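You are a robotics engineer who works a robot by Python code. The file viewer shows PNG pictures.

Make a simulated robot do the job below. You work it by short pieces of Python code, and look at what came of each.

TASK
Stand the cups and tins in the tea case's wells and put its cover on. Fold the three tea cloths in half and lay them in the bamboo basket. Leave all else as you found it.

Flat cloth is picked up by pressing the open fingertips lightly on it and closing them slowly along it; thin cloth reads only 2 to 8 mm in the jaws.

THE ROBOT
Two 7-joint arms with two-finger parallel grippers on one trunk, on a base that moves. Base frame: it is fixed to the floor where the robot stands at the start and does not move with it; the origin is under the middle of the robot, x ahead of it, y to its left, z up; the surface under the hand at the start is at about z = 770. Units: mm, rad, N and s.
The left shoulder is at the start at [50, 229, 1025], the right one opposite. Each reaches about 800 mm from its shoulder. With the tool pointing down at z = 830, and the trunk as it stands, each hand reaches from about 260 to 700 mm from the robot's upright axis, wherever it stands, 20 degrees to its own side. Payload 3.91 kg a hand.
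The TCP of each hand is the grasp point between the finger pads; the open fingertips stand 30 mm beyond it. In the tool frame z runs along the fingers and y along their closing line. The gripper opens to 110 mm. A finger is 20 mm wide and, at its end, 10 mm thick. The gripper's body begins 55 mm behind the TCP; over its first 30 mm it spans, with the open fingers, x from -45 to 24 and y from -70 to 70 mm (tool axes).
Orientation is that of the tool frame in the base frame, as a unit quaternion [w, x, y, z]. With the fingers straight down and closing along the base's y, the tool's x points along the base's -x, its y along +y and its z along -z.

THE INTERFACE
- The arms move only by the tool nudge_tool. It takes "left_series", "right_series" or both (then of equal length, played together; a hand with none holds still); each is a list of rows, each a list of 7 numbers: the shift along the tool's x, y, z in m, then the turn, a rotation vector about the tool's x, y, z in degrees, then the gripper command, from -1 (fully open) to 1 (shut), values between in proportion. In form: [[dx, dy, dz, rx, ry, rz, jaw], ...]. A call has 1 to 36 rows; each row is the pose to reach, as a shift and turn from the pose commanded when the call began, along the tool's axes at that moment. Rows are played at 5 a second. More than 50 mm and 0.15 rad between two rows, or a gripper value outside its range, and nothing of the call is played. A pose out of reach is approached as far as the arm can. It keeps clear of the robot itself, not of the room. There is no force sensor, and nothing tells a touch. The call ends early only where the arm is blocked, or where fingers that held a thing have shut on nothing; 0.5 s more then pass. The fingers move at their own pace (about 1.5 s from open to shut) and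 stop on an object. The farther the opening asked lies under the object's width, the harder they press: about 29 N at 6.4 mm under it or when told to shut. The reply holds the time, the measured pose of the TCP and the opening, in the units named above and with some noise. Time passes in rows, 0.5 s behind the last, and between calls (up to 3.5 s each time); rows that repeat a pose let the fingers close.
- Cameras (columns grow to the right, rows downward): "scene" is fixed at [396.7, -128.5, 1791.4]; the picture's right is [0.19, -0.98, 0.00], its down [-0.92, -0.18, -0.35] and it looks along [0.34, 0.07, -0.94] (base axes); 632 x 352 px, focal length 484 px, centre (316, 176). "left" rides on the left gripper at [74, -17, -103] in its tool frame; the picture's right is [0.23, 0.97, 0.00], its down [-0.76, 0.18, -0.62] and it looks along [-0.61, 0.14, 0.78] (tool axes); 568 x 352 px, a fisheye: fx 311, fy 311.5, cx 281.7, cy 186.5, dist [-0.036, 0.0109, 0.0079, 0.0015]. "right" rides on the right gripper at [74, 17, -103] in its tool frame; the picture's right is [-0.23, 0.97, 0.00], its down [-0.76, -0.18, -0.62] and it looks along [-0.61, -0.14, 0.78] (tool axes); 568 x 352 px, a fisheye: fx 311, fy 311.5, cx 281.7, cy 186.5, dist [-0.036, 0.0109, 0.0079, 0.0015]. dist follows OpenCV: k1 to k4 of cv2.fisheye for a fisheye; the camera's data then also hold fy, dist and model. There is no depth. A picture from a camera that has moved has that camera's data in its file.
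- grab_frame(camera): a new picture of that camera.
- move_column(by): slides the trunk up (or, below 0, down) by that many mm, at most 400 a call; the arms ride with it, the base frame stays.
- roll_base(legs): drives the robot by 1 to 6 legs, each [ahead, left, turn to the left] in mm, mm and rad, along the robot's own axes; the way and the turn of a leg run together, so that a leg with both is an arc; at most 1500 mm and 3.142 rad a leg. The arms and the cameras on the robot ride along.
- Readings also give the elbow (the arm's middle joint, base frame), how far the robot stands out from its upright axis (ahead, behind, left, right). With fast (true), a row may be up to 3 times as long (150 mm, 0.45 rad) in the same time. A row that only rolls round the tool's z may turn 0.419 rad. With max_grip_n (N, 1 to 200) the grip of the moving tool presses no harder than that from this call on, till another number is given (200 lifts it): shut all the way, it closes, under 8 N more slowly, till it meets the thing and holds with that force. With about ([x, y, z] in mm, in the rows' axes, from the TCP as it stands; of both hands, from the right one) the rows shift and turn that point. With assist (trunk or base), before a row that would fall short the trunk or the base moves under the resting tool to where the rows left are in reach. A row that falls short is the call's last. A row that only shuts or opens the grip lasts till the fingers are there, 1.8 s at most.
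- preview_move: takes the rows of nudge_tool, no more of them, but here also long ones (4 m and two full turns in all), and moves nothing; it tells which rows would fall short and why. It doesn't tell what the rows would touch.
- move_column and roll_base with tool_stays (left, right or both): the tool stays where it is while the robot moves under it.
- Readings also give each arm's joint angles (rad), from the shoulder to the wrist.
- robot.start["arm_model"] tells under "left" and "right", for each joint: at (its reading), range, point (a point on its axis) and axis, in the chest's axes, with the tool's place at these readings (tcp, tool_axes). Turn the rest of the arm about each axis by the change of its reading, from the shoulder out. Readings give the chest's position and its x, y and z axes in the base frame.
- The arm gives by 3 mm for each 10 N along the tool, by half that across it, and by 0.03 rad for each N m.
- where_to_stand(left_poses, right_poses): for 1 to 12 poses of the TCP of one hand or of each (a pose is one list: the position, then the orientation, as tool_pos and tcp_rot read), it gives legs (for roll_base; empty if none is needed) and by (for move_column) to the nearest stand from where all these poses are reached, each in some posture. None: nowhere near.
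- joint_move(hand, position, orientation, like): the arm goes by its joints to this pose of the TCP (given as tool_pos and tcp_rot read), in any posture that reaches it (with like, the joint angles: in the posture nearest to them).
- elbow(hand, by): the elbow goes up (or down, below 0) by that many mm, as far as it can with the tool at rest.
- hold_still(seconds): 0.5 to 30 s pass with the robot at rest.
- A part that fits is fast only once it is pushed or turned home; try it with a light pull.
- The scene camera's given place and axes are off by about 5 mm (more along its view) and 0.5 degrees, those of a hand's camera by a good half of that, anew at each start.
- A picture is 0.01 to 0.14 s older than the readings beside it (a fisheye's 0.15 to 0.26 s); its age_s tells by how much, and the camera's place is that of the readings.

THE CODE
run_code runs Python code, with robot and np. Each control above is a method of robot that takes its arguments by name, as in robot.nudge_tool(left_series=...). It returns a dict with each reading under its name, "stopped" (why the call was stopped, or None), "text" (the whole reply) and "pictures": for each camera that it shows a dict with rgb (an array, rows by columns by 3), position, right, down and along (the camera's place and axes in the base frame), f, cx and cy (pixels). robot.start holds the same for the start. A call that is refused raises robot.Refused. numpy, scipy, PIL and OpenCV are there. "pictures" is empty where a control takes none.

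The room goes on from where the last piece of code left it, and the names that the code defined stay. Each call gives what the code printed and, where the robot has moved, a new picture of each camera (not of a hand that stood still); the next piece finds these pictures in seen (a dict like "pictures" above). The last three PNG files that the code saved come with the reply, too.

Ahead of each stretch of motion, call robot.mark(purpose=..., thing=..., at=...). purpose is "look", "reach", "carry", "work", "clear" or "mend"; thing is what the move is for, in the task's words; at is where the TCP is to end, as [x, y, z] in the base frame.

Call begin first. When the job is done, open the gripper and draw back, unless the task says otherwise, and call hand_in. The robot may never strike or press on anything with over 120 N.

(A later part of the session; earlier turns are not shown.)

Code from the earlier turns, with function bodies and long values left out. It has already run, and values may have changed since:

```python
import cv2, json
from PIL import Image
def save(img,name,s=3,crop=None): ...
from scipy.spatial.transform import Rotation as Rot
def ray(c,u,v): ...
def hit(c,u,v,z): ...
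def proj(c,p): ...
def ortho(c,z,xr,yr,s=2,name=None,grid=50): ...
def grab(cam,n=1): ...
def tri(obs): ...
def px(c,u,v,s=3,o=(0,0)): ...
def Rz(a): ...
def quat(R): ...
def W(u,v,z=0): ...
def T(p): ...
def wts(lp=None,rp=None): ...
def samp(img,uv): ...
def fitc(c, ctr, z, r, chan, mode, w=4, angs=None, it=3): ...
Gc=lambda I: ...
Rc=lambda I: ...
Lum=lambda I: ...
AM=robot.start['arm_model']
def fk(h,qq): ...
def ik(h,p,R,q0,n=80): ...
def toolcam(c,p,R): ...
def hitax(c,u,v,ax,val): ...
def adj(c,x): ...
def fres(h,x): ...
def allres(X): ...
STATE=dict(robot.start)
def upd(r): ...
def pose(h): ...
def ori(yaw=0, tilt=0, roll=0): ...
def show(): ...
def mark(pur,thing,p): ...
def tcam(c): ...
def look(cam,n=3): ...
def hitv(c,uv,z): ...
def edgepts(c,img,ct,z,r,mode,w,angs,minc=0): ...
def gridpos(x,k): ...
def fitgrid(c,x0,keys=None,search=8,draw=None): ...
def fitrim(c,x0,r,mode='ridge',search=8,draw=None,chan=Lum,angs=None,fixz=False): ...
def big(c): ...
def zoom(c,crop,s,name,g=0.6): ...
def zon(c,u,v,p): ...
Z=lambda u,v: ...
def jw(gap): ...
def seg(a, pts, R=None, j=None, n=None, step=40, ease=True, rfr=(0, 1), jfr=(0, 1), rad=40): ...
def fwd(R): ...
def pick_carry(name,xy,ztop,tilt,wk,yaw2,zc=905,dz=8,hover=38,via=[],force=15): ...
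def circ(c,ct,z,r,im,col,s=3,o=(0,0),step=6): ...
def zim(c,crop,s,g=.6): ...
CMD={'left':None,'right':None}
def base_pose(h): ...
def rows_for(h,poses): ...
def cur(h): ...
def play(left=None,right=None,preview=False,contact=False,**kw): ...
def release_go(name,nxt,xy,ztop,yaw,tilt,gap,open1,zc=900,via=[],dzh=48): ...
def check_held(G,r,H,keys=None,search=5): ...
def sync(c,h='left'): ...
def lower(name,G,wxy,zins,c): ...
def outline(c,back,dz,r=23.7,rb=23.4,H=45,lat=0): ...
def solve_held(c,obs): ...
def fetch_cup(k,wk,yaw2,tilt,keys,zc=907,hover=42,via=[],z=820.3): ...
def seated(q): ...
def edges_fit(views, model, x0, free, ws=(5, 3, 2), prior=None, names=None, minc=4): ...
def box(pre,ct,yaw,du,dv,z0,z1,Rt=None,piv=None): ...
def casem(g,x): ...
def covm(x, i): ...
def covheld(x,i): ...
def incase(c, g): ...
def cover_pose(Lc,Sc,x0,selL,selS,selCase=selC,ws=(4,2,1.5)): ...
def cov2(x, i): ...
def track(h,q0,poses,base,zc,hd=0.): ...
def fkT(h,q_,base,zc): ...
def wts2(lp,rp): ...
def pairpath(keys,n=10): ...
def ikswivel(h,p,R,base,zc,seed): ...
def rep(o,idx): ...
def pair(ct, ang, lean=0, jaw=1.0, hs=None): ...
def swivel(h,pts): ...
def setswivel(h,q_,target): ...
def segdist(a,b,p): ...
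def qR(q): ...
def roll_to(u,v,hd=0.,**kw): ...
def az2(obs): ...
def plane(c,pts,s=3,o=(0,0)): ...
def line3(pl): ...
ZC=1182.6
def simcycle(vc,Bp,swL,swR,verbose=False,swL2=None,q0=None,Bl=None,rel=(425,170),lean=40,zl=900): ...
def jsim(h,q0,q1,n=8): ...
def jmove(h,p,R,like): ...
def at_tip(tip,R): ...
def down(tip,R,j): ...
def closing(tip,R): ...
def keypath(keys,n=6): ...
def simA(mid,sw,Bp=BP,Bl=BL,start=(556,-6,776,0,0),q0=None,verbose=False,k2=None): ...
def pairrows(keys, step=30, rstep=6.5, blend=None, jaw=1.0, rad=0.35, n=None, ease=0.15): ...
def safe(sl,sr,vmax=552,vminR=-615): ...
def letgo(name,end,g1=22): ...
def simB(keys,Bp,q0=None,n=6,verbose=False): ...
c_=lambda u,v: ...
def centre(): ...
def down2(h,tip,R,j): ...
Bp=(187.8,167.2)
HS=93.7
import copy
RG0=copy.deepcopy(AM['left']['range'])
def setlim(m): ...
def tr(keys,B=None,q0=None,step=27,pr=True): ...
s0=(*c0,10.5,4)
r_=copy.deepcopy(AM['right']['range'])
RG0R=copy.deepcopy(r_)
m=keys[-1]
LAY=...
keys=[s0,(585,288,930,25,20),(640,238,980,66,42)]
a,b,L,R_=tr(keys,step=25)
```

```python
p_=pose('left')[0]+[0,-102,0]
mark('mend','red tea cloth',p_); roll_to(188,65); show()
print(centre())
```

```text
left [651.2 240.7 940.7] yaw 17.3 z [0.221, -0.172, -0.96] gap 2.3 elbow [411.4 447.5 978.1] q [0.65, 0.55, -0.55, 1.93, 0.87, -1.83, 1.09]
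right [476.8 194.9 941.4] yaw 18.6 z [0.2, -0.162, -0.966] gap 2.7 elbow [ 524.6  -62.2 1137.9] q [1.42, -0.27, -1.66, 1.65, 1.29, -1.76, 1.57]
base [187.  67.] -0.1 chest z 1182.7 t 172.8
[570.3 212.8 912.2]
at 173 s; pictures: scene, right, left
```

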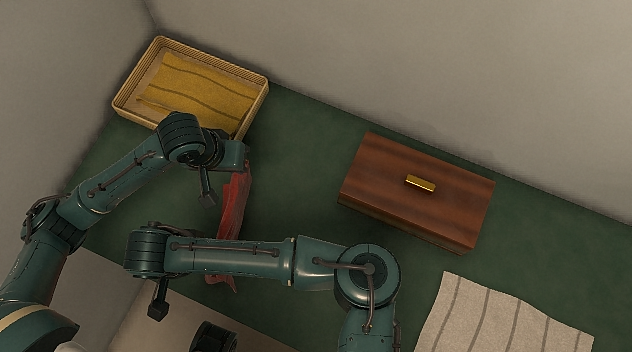

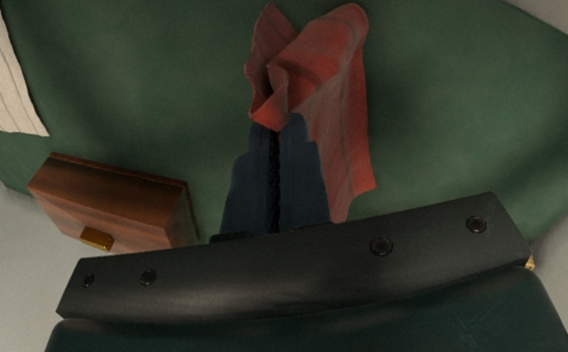

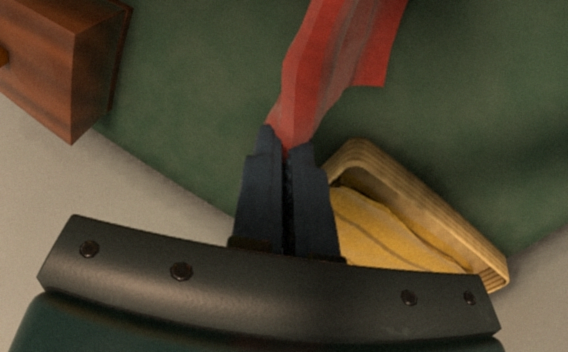

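```python
Bp=(187.0,67.0); c0=centre(); s0=(*c0,18,10)
def setlim2(q6):
    for h,R0 in (('left',RG0),('right',RG0R)):
        r=copy.deepcopy(R0); r[5][0]=q6-0.02; AM[h]['range']=r
setlim2(-1.92)
for keys in ([s0,(600,185,945,35,28),(650,170,980,66,45)],[s0,(605,190,945,35,30),(660,180,980,70,48)],[s0,(605,195,945,35,30),(660,200,982,66,45)]):
    a,b,L,R_=tr(keys,step=25); m=keys[-1]
    for Bl in ((250,175),):
      for sw in (14,8):
        ql=setswivel('left',L[-1][0],sw)
        e=fkT('left',ql,Bp,ZC)[2][3]; d=np.array(Bl)-Bp
        P_=keypath([(m[0]+d[0],m[1]+d[1],*m[2:])]+LAY,6)
        o=track('left',ql,P_['left'],Bl,ZC); o2=track('right',R_[-1][0],P_['right'],Bl,ZC)
        print('    ',Bl,sw,'got %.0f'%swivel('left',fk('left',ql)[2]),np.round(e),[round(float(y),2) for y in ql],'ev',[int(x[2][3][1]) for x in o[5::6]],'q6',[round(float(x[0][5]),2) for x in o[5::6]],'q2 min %.2f'%min(x[0][1] for x in o),'Rq4 %.2f err %.1f'%(min(x[0][3] for x in o2),max(x[1] for x in o2)))
```

```text
[(600, 185, 945, 35, 28), (650, 170, 980, 66, 45)]
  q6 [-1.83, -1.79, -1.73, -1.68, -1.66, -1.64, -1.64]
  ev [449, 450, 450, 448, 444, 436, 430] end sw 32 [364. 430. 933.] err 0.0 0.0
  R q2 [-0.26, -0.24, -0.21, -0.15, -0.08, -0.0, 0.04] q6 [-1.77, -1.82, -1.86, -1.85, -1.8, -1.72, -1.67]
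     (250, 175) 14 got 15 [356. 358. 902.] [0.33, 0.21, -0.16, 2.25, 0.24, -1.72, 1.56] ev [491, 500, 497, 501, 505, 500] q6 [-1.79, -1.56, -1.44, -1.39, -1.47, -1.68] q2 min 0.22 Rq4 0.73 err 0.0
     (250, 175) 8 got 8 [353. 330. 897.] [0.32, 0.12, -0.11, 2.25, 0.18, -1.74, 1.46] ev [465, 480, 477, 474, 478, 472] q6 [-1.8, -1.57, -1.45, -1.4, -1.48, -1.69] q2 min 0.13 Rq4 0.73 err 0.0
[(605, 190, 945, 35, 30), (660, 180, 980, 70, 48)]
  q6 [-1.83, -1.77, -1.7, -1.64, -1.61, -1.59, -1.59]
  ev [449, 451, 453, 452, 449, 441, 430] end sw 31 [352. 429. 926.] err 0.0 0.0
  R q2 [-0.27, -0.26, -0.24, -0.2, -0.13, -0.05, 0.02] q6 [-1.77, -1.83, -1.87, -1.86, -1.81, -1.73, -1.63]
     (250, 175) 14 got 14 [344. 358. 898.] [0.29, 0.21, -0.14, 2.26, 0.19, -1.66, 1.59] ev [490, 499, 496, 499, 504, 499] q6 [-1.79, -1.56, -1.44, -1.39, -1.47, -1.68] q2 min 0.22 Rq4 0.73 err 0.0
     (250, 175) 8 got 9 [342. 333. 893.] [0.28, 0.12, -0.1, 2.26, 0.14, -1.67, 1.5] ev [467, 481, 478, 476, 480, 474] q6 [-1.8, -1.57, -1.45, -1.4, -1.48, -1.69] q2 min 0.14 Rq4 0.73 err 0.0
[(605, 195, 945, 35, 30), (660, 200, 982, 66, 45)]
  q6 [-1.83, -1.77, -1.7, -1.64, -1.62, -1.6, -1.6]
  ev [449, 453, 455, 456, 455, 449, 444] end sw 32 [358. 444. 938.] err 0.0 0.0
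  R q2 [-0.27, -0.26, -0.25, -0.21, -0.15, -0.08, -0.04] q6 [-1.77, -1.83, -1.87, -1.86, -1.8, -1.71, -1.65]
     (250, 175) 14 got 14 [357. 368. 905.] [0.34, 0.24, -0.07, 2.21, 0.31, -1.71, 1.49] ev [488, 498, 494, 498, 502, 497] q6 [-1.79, -1.56, -1.44, -1.39, -1.47, -1.68] q2 min 0.25 Rq4 0.73 err 0.0
     (250, 175) 8 got 8 [358. 340. 900.] [0.34, 0.14, -0.01, 2.21, 0.25, -1.74, 1.4] ev [462, 477, 475, 472, 475, 469] q6 [-1.8, -1.57, -1.45, -1.4, -1.48, -1.69] q2 min 0.15 Rq4 0.73 err 0.0
at 173 s; pictures: none, as the robot has not moved
```

```python
keys=[s0,(605,195,945,35,30),(655,190,982,70,48)]
a,b=pairrows(keys,step=25)
if safe(a,b,vmax=480):
    mark('carry','red tea cloth',a[-1][0]); play(a,b)
show(); print(swivel('left',fk('left',STATE['left_joint angles'])[2]))
```

```text
13 rows; every row is in reach | left elbow v 457, right elbow v -143, lowest 927, err 0.0
left rows 13 at [ 665.1  279.1 1001.6] err [ 0.4 -1.6 -0.2] rot err 0.29 gap 2.3 elbow [346.8 448.8 938.1]
right rows 13 at [ 600.6  104.6 1001.8] err [0.  0.1 0. ] rot err 0.28 gap 3.0 elbow [ 535.3 -139.6 1256. ]
left [ 665.1  279.1 1001.6] yaw 70.0 z [0.746, -0.083, -0.661] gap 2.3 elbow [346.8 448.8 938.1] q [0.36, 0.55, -0.3, 2.27, 0.38, -1.57, 1.9]
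right [ 600.6  104.6 1001.8] yaw 70.1 z [0.75, -0.085, -0.656] gap 3.0 elbow [ 535.3 -139.6 1256. ] q [1.83, -0.02, -1.95, 1.99, 0.94, -1.59, 0.8]
base [187.   66.5] -0.1 chest z 1182.5 t 177.6
35.312262820096066
at 178 s; pictures: scene, right, left
```

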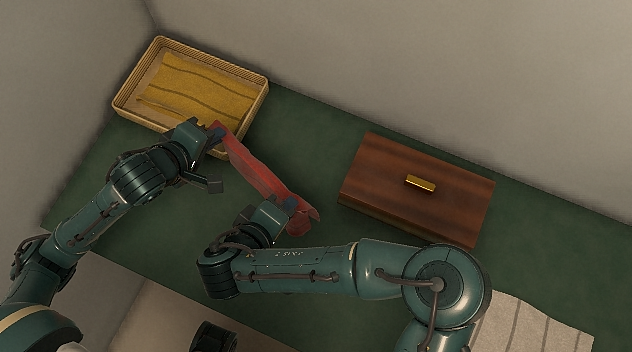

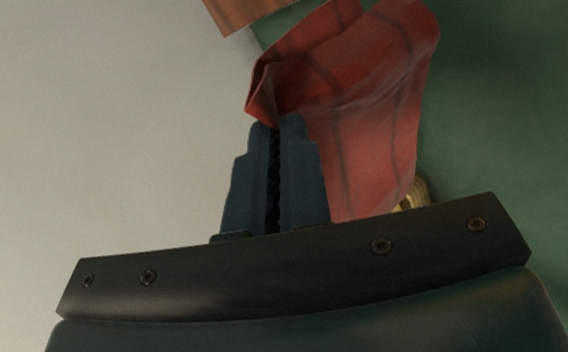

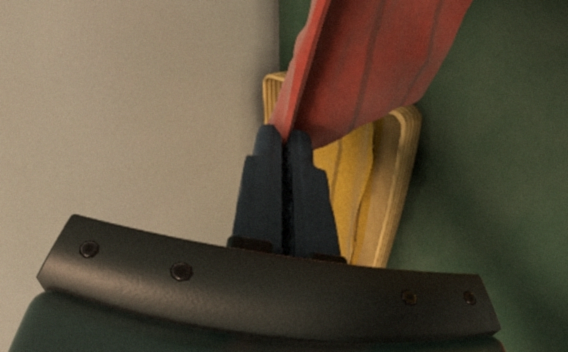

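```python
S=look('scene'); Lb=look('left'); Rb=look('right')
Image.fromarray(cv2.resize(S['rgb'][90:270,170:360],None,fx=6,fy=6,interpolation=cv2.INTER_CUBIC)).save('s.png')
Image.fromarray(np.hstack([cv2.resize(Lb['rgb'][0:250,240:500],None,fx=3,fy=3,interpolation=cv2.INTER_CUBIC),cv2.resize(Rb['rgb'][0:250,220:480],None,fx=3,fy=3,interpolation=cv2.INTER_CUBIC)])).save('z.png')
qL=np.array(STATE['left_joint angles']); Bp=(187,66.5)
for sw in (35,25,20,15,12,10,5,0):
    q_=setswivel('left',qL,sw); print(sw,np.round(fkT('left',q_,Bp,ZC)[2][3],1),[round(float(y),2) for y in q_])
```

```text
35 [349.  451.2 938.1] [0.36, 0.55, -0.3, 2.27, 0.38, -1.57, 1.9]
25 [344.7 410.1 914.7] [0.31, 0.39, -0.2, 2.27, 0.3, -1.62, 1.74]
20 [343.3 389.7 906.3] [0.3, 0.32, -0.16, 2.27, 0.26, -1.64, 1.67]
15 [342.1 368.6 899.5] [0.29, 0.25, -0.12, 2.27, 0.23, -1.66, 1.6]
12 [341.5 354.3 896. ] [0.28, 0.2, -0.09, 2.27, 0.2, -1.67, 1.55]
10 [341.2 343.4 893.8] [0.28, 0.16, -0.07, 2.27, 0.18, -1.68, 1.51]
5 [340.8 321.5 890.9] [0.28, 0.09, -0.04, 2.27, 0.14, -1.69, 1.43]
0 [340.7 299.4 889.8] [0.28, 0.01, 0.0, 2.27, 0.1, -1.7, 1.36]
at 178 s; pictures: s.png, z.png
```

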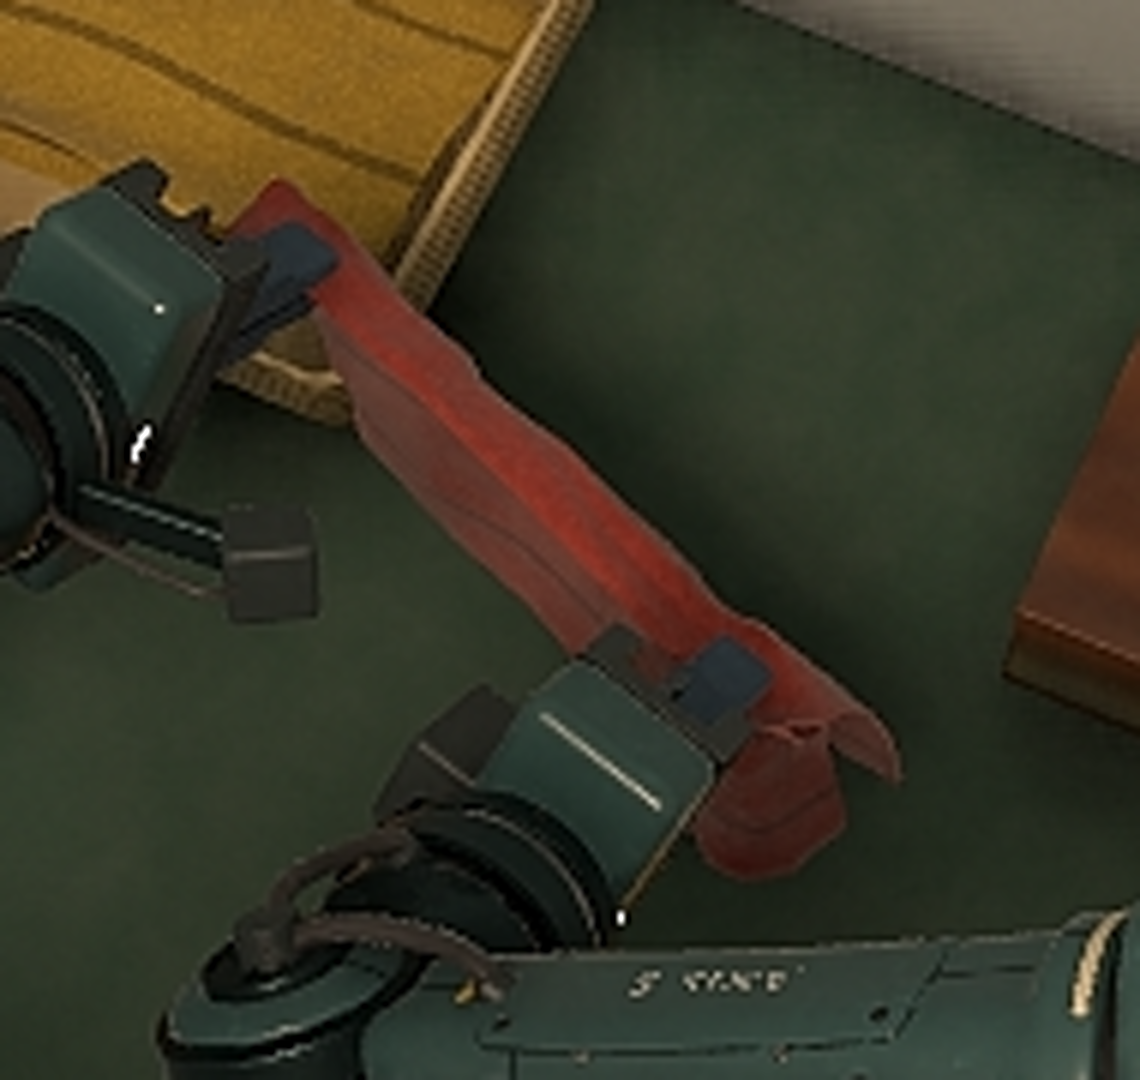

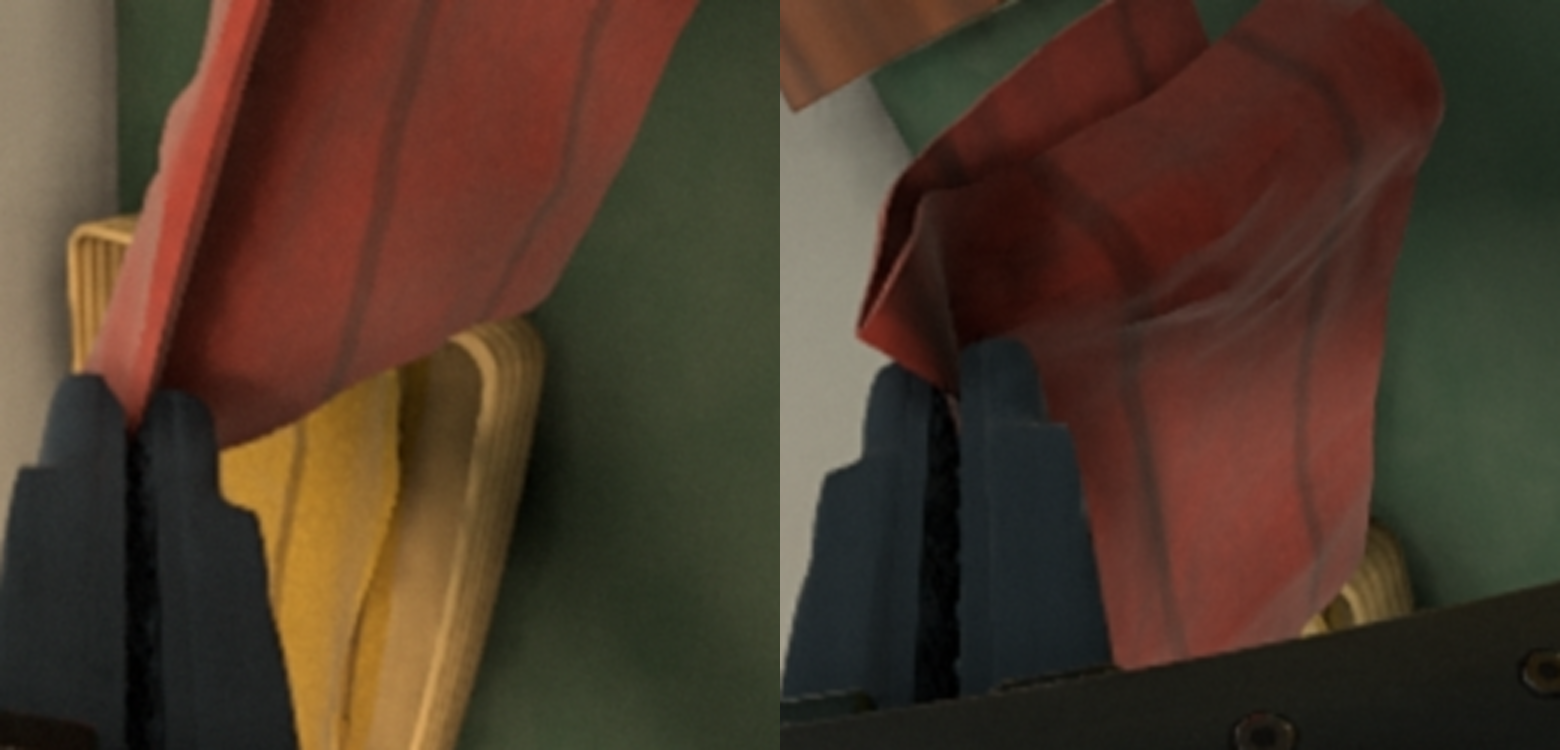

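```python
TILTS={'left':10,'right':2}
def pair(ct,ang,lean=0,jaw=1.,hs=None):
    Rm=Rz(np.radians(ang)); out={}
    for h,sg in (('left',1),('right',-1)):
        R=Rm@Rot.from_euler('x',-np.radians(lean)).as_matrix()@ori(0,TILTS[h])
        out[h]=(np.asarray(ct,float)+Rm@[sg*(hs or HS),0,0]-30*R[:,2],R,jaw)
    return out
LAY=[(790,400,982,90,48),(880,447,980,90,46),(890,449,945,90,43),(752,449,806,90,33),(738,449,828,90,33),(735,420,885,90,33)]
for Bl in ((250,180),(250,190),(250,200)):
    ql=setswivel('left',qL,10); d=np.array(Bl)-Bp; m=keys[-1]
    P_=keypath([(m[0]+d[0],m[1]+d[1],*m[2:])]+LAY,6)
    o=track('left',ql,P_['left'],Bl,ZC); o2=track('right',STATE['right_joint angles'],P_['right'],Bl,ZC)
    print(Bl,'ev',[int(x[2][3][1]) for x in o[5::6]],'q6',[round(float(x[0][5]),2) for x in o[5::6]],'q2 min %.2f'%min(x[0][1] for x in o),'Rq4 %.2f q2 %.2f err %.1f'%(min(x[0][3] for x in o2),min(x[0][1] for x in o2),max(x[1] for x in o2)))
mark('carry','red tea cloth',pose('left')[0])
r=upd(robot.elbow(hand='left',by=-44)); CMD['left']=None; print(r['stopped']); show(); print(swivel('left',fk('left',STATE['left_joint angles'])[2]))
```

```text
(250, 180) ev [470, 486, 484, 484, 487, 481] q6 [-1.64, -1.49, -1.43, -1.4, -1.48, -1.69] q2 min 0.17 Rq4 0.69 q2 -0.38 err 8.9
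(250, 190) ev [475, 491, 489, 490, 493, 486] q6 [-1.64, -1.49, -1.44, -1.41, -1.49, -1.7] q2 min 0.16 Rq4 0.67 q2 -0.38 err 1.6
(250, 200) ev [480, 496, 494, 496, 499, 491] q6 [-1.65, -1.5, -1.44, -1.41, -1.49, -1.71] q2 min 0.16 Rq4 0.73 q2 -0.37 err 0.0
None
left [ 664.7  279.4 1002.3] yaw 70.0 z [0.745, -0.088, -0.662] gap 2.3 elbow [340.  363.  898.9] q [0.29, 0.23, -0.11, 2.27, 0.22, -1.66, 1.58]
right [ 600.5  104.6 1001.9] yaw 69.9 z [0.748, -0.086, -0.658] gap 3.0 elbow [ 535.3 -139.6 1256. ] q [1.83, -0.02, -1.95, 1.98, 0.94, -1.59, 0.8]
base [187.   66.5] -0.1 chest z 1183.4 t 179.3
14.857751497232721
at 179 s; pictures: scene
```

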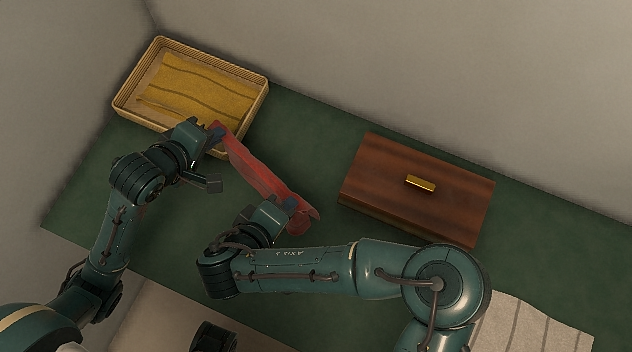

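```python
TILTS['right']=3
qL=np.array(STATE['left_joint angles'])
LAY=[(790,400,982,90,48),(880,447,980,90,46),(890,449,945,90,43),(752,449,806,90,33),(738,449,828,90,33),(735,420,885,90,33)]
for Bl in ((250,185),(250,192)):
    d=np.array(Bl)-Bp; m=keys[-1]
    P_=keypath([(m[0]+d[0],m[1]+d[1],*m[2:])]+LAY,6)
    o=track('left',qL,P_['left'],Bl,ZC); o2=track('right',STATE['right_joint angles'],P_['right'],Bl,ZC)
    print(Bl,'ev',[int(x[2][3][1]) for x in o[5::6]],'q6',[round(float(x[0][5]),2) for x in o[5::6]],'Rq4 %.2f'%min(x[0][3] for x in o2),'Rq2',[round(float(x[0][1]),2) for x in o2[5::6]],'err %.1f'%max(x[1] for x in o2))
BL=(250,192)
mark('carry','red tea cloth',pose('left')[0]+[BL[0]-Bp[0],BL[1]-Bp[1],0]); roll_to(*BL); show(); print(centre())
```

```text
(250, 185) ev [492, 504, 502, 507, 511, 505] q6 [-1.64, -1.48, -1.43, -1.4, -1.47, -1.69] Rq4 0.67 Rq2 [-0.14, -0.36, -0.38, -0.27, -0.25, -0.13] err 2.5
(250, 192) ev [496, 508, 505, 511, 515, 508] q6 [-1.65, -1.49, -1.43, -1.4, -1.48, -1.7] Rq4 0.70 Rq2 [-0.12, -0.33, -0.38, -0.31, -0.29, -0.16] err 0.0
left [ 728.   403.7 1001.8] yaw 69.7 z [0.745, -0.087, -0.661] gap 2.3 elbow [403.1 488.5 899.3] q [0.29, 0.24, -0.11, 2.27, 0.22, -1.66, 1.58]
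right [ 663.6  229.  1001.9] yaw 69.8 z [0.748, -0.087, -0.658] gap 3.0 elbow [ 598.6  -14.3 1256.1] q [1.83, -0.02, -1.95, 1.98, 0.94, -1.59, 0.8]
base [250.3 189.3] 0.0 chest z 1183.4 t 181.2
[718.2 313.7 982.1]
at 181 s; pictures: scene, right, left
```

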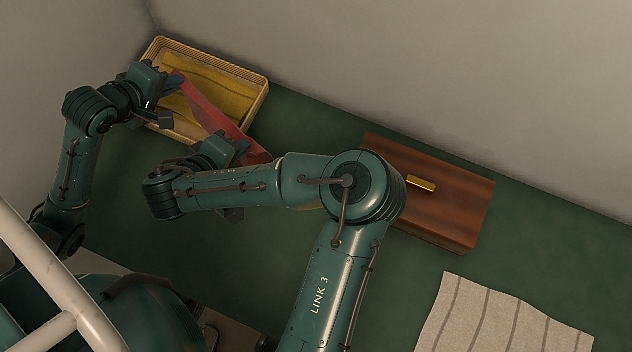

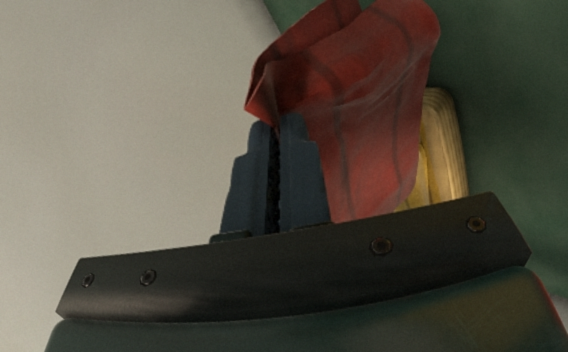

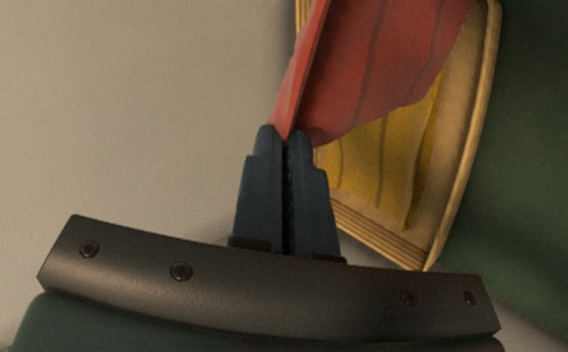

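```python
Bp=(250.3,189.3); c0=centre()
a,b=pairrows([(*c0,69.8,48),(795,405,982,90,48),(876,447,980,90,46),(882,449,958,90,44)],step=30)
if safe(a,b,vmax=520):
    mark('carry','red tea cloth',a[-1][0]); play(a,b)
show(); print(swivel('left',fk('left',STATE['left_joint angles'])[2]), centre())
```

```text
11 rows; every row is in reach | left elbow v 507, right elbow v -13, lowest 899, err 0.0
left rows 11 at [861.2 538.1 978.7] err [-0.2  0.6 -0.6] rot err 0.24 gap 2.3 elbow [480.3 505.4 946.9]
right rows 11 at [860.9 355.1 979.5] err [-0.3  1.3 -0.1] rot err 0.31 gap 3.0 elbow [ 578.7   94.2 1181.1]
left [861.2 538.1 978.7] yaw 90.0 z [0.687, 0.175, -0.706] gap 2.3 elbow [480.3 505.4 946.9] q [0.59, 0.28, 0.0, 1.64, 0.1, -1.45, 1.61]
right [860.9 355.1 979.5] yaw 90.3 z [0.695, 0.05, -0.717] gap 3.0 elbow [ 578.7   94.2 1181.1] q [1.58, -0.38, -1.93, 0.76, 1.08, -1.02, -0.18]
base [250.4 189.6] 0.0 chest z 1183.9 t 184.7
13.692866341747509 [881.8 449.9 957.8]
at 185 s; pictures: scene, right, left
```

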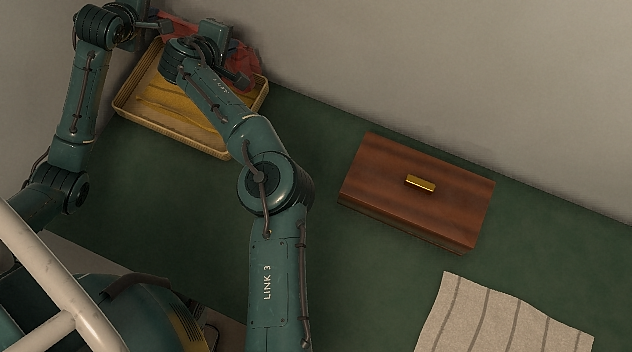

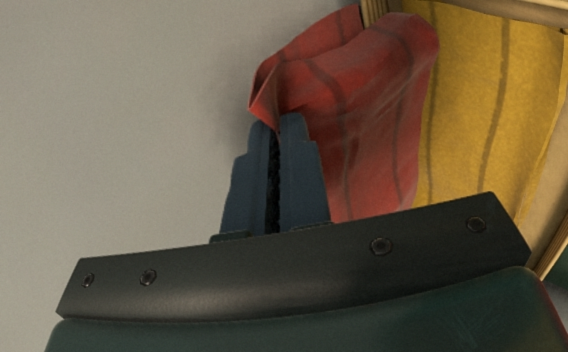

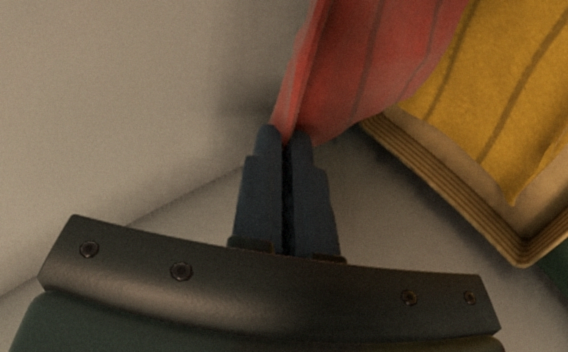

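```python
S=look('scene'); Lc=look('left'); Rc=look('right')
Image.fromarray(cv2.resize(S['rgb'][0:130,140:290],None,fx=8,fy=8,interpolation=cv2.INTER_CUBIC)).save('s.png')
Image.fromarray(np.hstack([cv2.resize(Lc['rgb'][0:250,240:500],None,fx=3,fy=3,interpolation=cv2.INTER_CUBIC),cv2.resize(Rc['rgb'][0:250,220:480],None,fx=3,fy=3,interpolation=cv2.INTER_CUBIC)])).save('z.png')
```

```text
at 187 s; pictures: s.png, z.png
```

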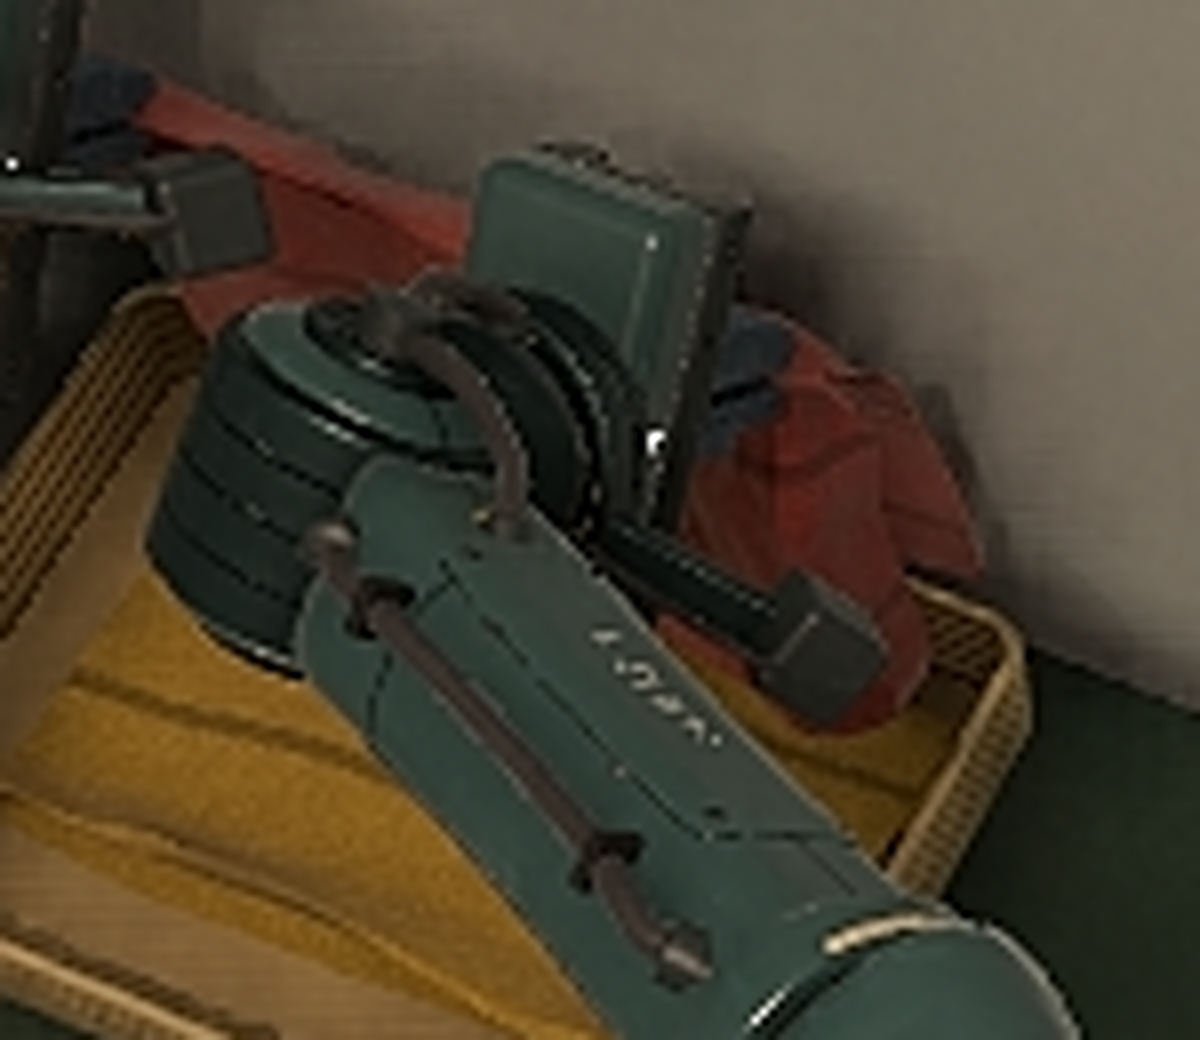

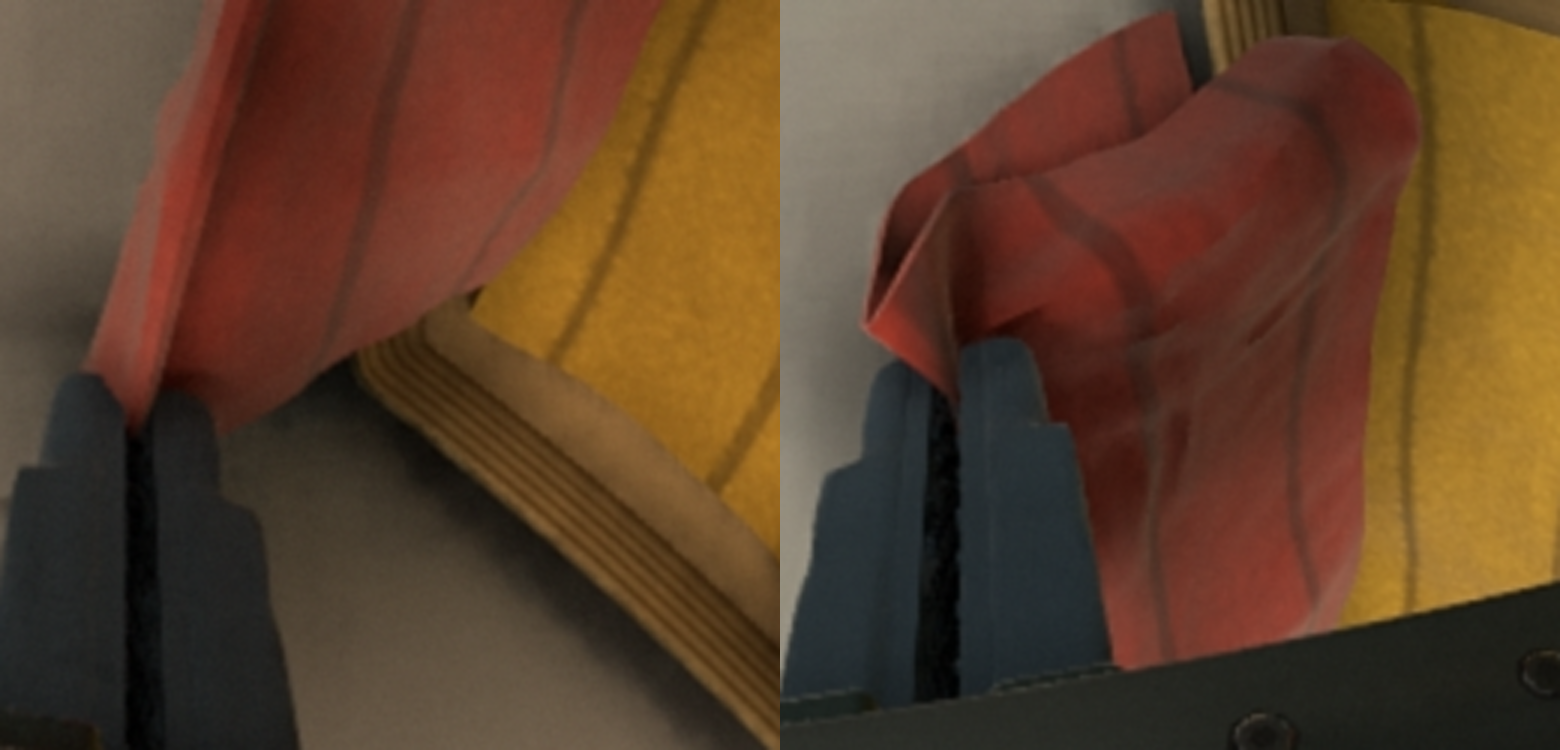

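```python
print(tri([(S,140+850/8,735/8),(Rc,433,43)]), tri([(S,140+980/8,575/8),(Rc,(1175-780)/3+220,12/3)]))
c0=centre()
for um in (902,897,892):
    K_=[(*c0,90,44),(um+4,450,952,90,46),(866,450,924,90,42),(805,450,864,90,35),(748,450,812,90,28)]
    a,b=pairrows(K_,step=19); print(um,safe(a,b,vmax=525), max((x[0]+30*x[1][:,2])[0] for x in a))
```

```text
(array([838.6, 327.9, 870.2]), [5.9, 5.9]) (array([913. , 321.8, 838.4]), [4.1, 4.1])
15 rows; every row is in reach | left elbow v 512, right elbow v 60, lowest 895, err 0.1
902 True 897.3388465453513
15 rows; every row is in reach | left elbow v 512, right elbow v 63, lowest 895, err 0.0
897 True 896.2295494983824
14 rows; every row is in reach | left elbow v 512, right elbow v 69, lowest 895, err 0.0
892 True 891.050085781783
at 187 s; pictures: scene
```

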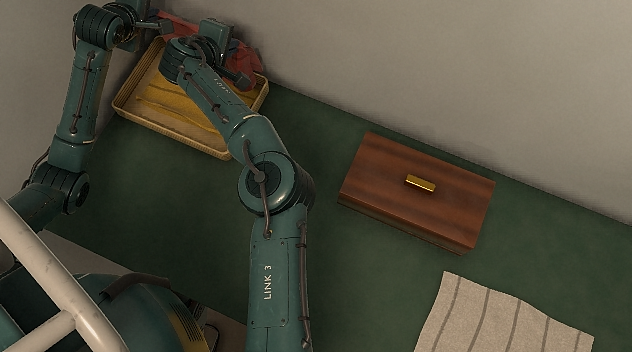

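```python
K_=[(*c0,90,44),(900,451,951,90,46),(866,451,924,90,42),(805,451,864,90,35),(748,451,812,90,28)]
a,b=pairrows(K_,step=18)
if safe(a,b,vmax=525):
    mark('carry','red tea cloth',a[-1][0]); play(a,b)
show(); print(centre())
```

```text
15 rows; every row is in reach | left elbow v 512, right elbow v 62, lowest 895, err 0.0
left rows 15 at [734.  538.8 839.1] err [-0.1 -0.7  1. ] rot err 0.38 gap 2.3 elbow [366.5 513.1 895.9]
right rows 15 at [734.5 356.1 838.4] err [ 0.5  0.4 -0.1] rot err 0.21 gap 2.7 elbow [ 579.3   73.8 1115.9]
left [734.  538.8 839.1] yaw 90.1 z [0.46, 0.168, -0.872] gap 2.3 elbow [366.5 513.1 895.9] q [0.16, 0.3, 0.05, 1.84, 0.13, -1.53, 1.62]
right [734.5 356.1 838.4] yaw 90.0 z [0.471, 0.054, -0.88] gap 2.7 elbow [ 579.3   73.8 1115.9] q [1.36, -0.31, -1.96, 1.05, 1.02, -1.11, 0.04]
base [250.4 189.6] 0.0 chest z 1184.0 t 190.3
[748.2 450.8 812.5]
at 190 s; pictures: scene, right, left
```

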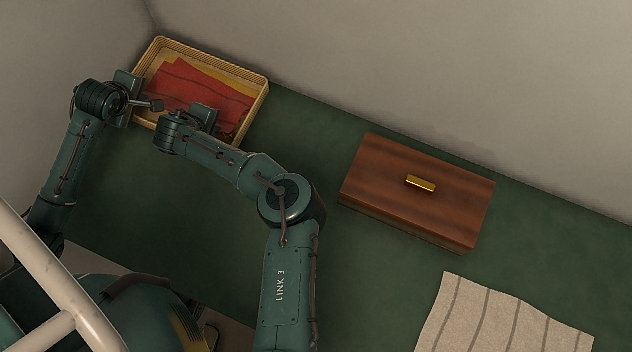

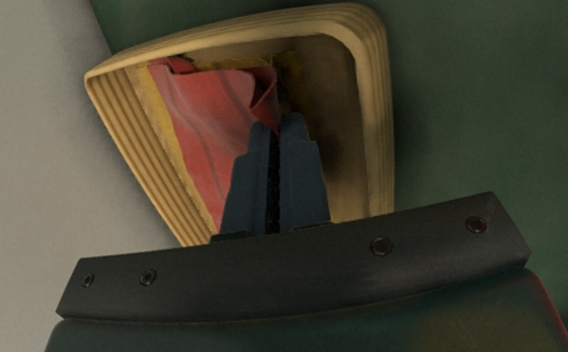

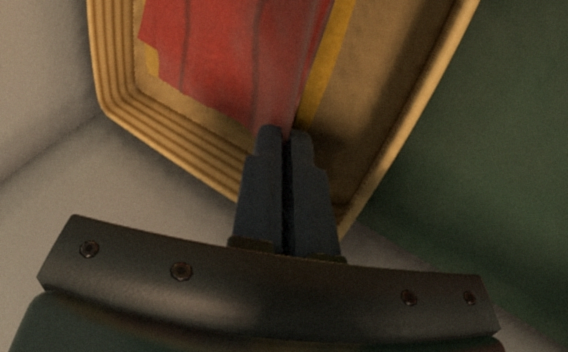

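```python
S=look('scene'); Ld=look('left'); Rd=look('right')
Image.fromarray(cv2.resize(S['rgb'][25:165,110:280],None,fx=7,fy=7,interpolation=cv2.INTER_CUBIC)).save('s.png')
Image.fromarray(np.hstack([cv2.resize(Ld['rgb'][0:250,100:360],None,fx=3,fy=3,interpolation=cv2.INTER_CUBIC),cv2.resize(Rd['rgb'][0:250,100:360],None,fx=3,fy=3,interpolation=cv2.INTER_CUBIC)])).save('z.png')
```

```text
at 190 s; pictures: s.png, z.png
```

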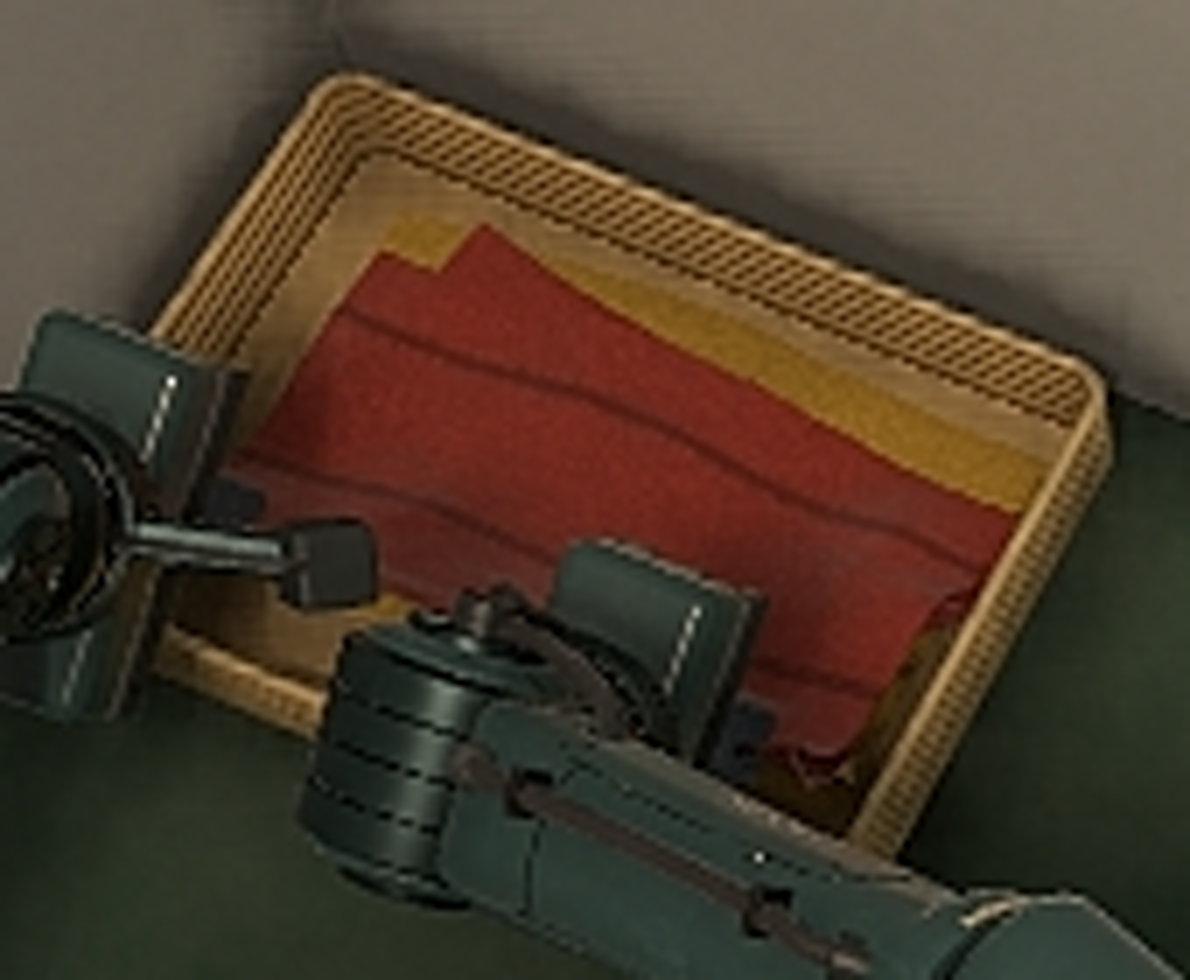

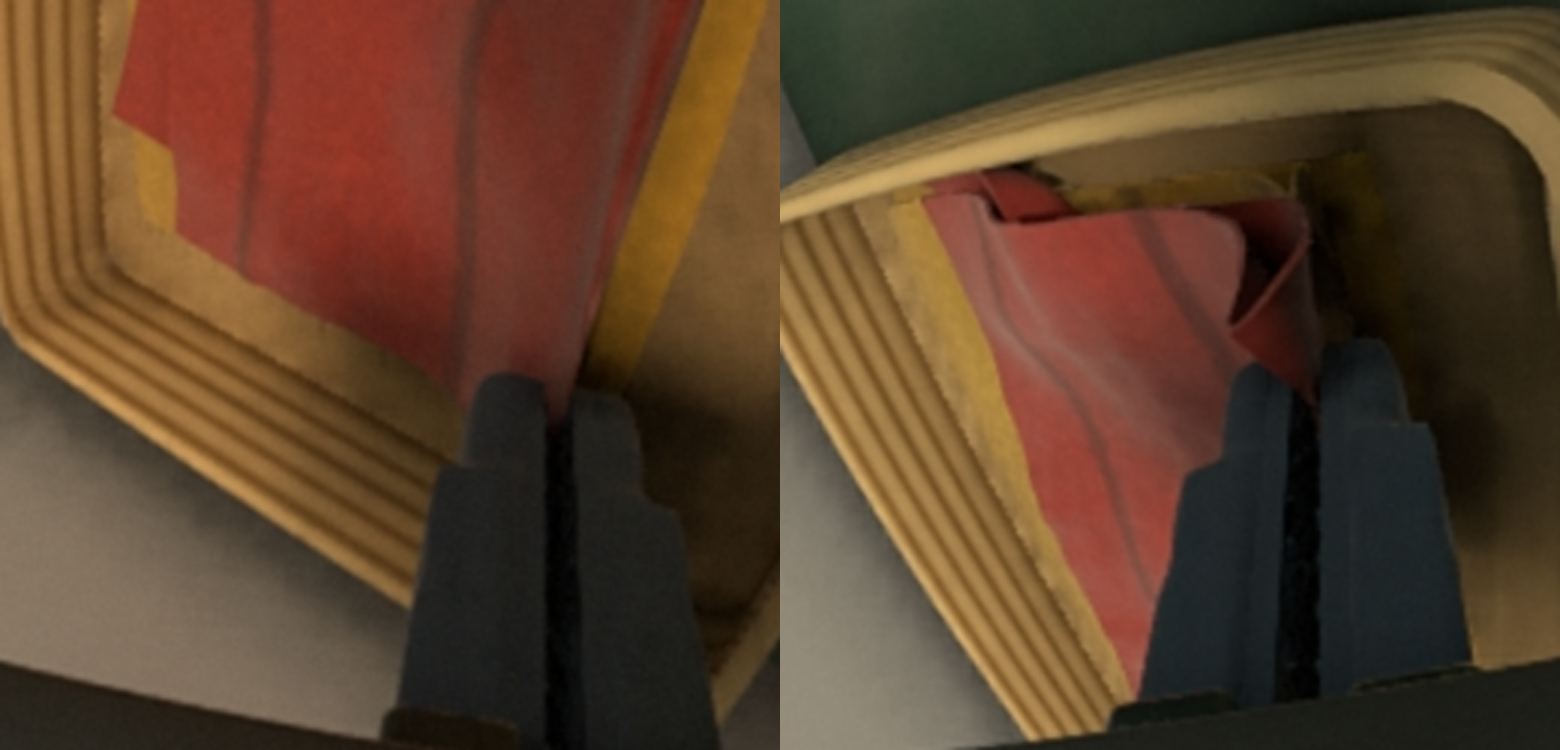

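```python
def letgo2(name,end,g1=20,vmax=525):
    u,v,z,ang,lean=end; P_=lambda du,dv,dz,g,dl=0:pair((u+du,v+dv,z+dz),ang,lean+dl,jw(g))
    seq=[P_(0,0,0,g1),P_(-2,0,6,g1),P_(-7,0,20,g1+4),P_(-12,-6,44,g1+12,2),P_(-15,-16,68,44,4),P_(-16,-22,80,56,5)]
    sl=[p['left'] for p in seq]; sr=[p['right'] for p in seq]
    if safe(sl,sr,vmax=vmax): mark('clear',name,sl[-1][0]); play(sl,sr); return True
letgo2('red tea cloth',(748,451,812,90,28)); show()
S=look('scene'); Le=look('left'); Re=look('right')
Image.fromarray(cv2.resize(S['rgb'][25:165,110:280],None,fx=7,fy=7,interpolation=cv2.INTER_CUBIC)).save('s.png')
Image.fromarray(np.hstack([cv2.resize(Le['rgb'][0:250,100:360],None,fx=3,fy=3,interpolation=cv2.INTER_CUBIC),cv2.resize(Re['rgb'][0:250,100:360],None,fx=3,fy=3,interpolation=cv2.INTER_CUBIC)])).save('z.png')
```

```text
6 rows; every row is in reach | left elbow v 516, right elbow v 39, lowest 895, err 0.0
left rows 6 at [715.7 517.7 916.8] err [-0.2  0.2  0. ] rot err 0.44 gap 56.2 elbow [373.9 512.9 897. ]
right rows 6 at [716.1 333.  917.2] err [ 0.4 -0.7  0.1] rot err 0.50 gap 56.2 elbow [ 598.    38.  1171.9]
left [715.7 517.7 916.8] yaw 90.0 z [0.53, 0.172, -0.83] gap 56.2 elbow [373.9 512.9 897. ] q [0.19, 0.3, 0.04, 2.09, 0.13, -1.72, 1.66]
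right [716.1 333.  917.2] yaw 89.7 z [0.538, 0.051, -0.841] gap 56.2 elbow [ 598.    38.  1171.9] q [1.55, -0.19, -1.9, 1.4, 1.01, -1.26, 0.2]
base [250.4 189.6] 0.0 chest z 1183.5 t 192.1
at 192 s; pictures: scene, right, left, s.png, z.png
```

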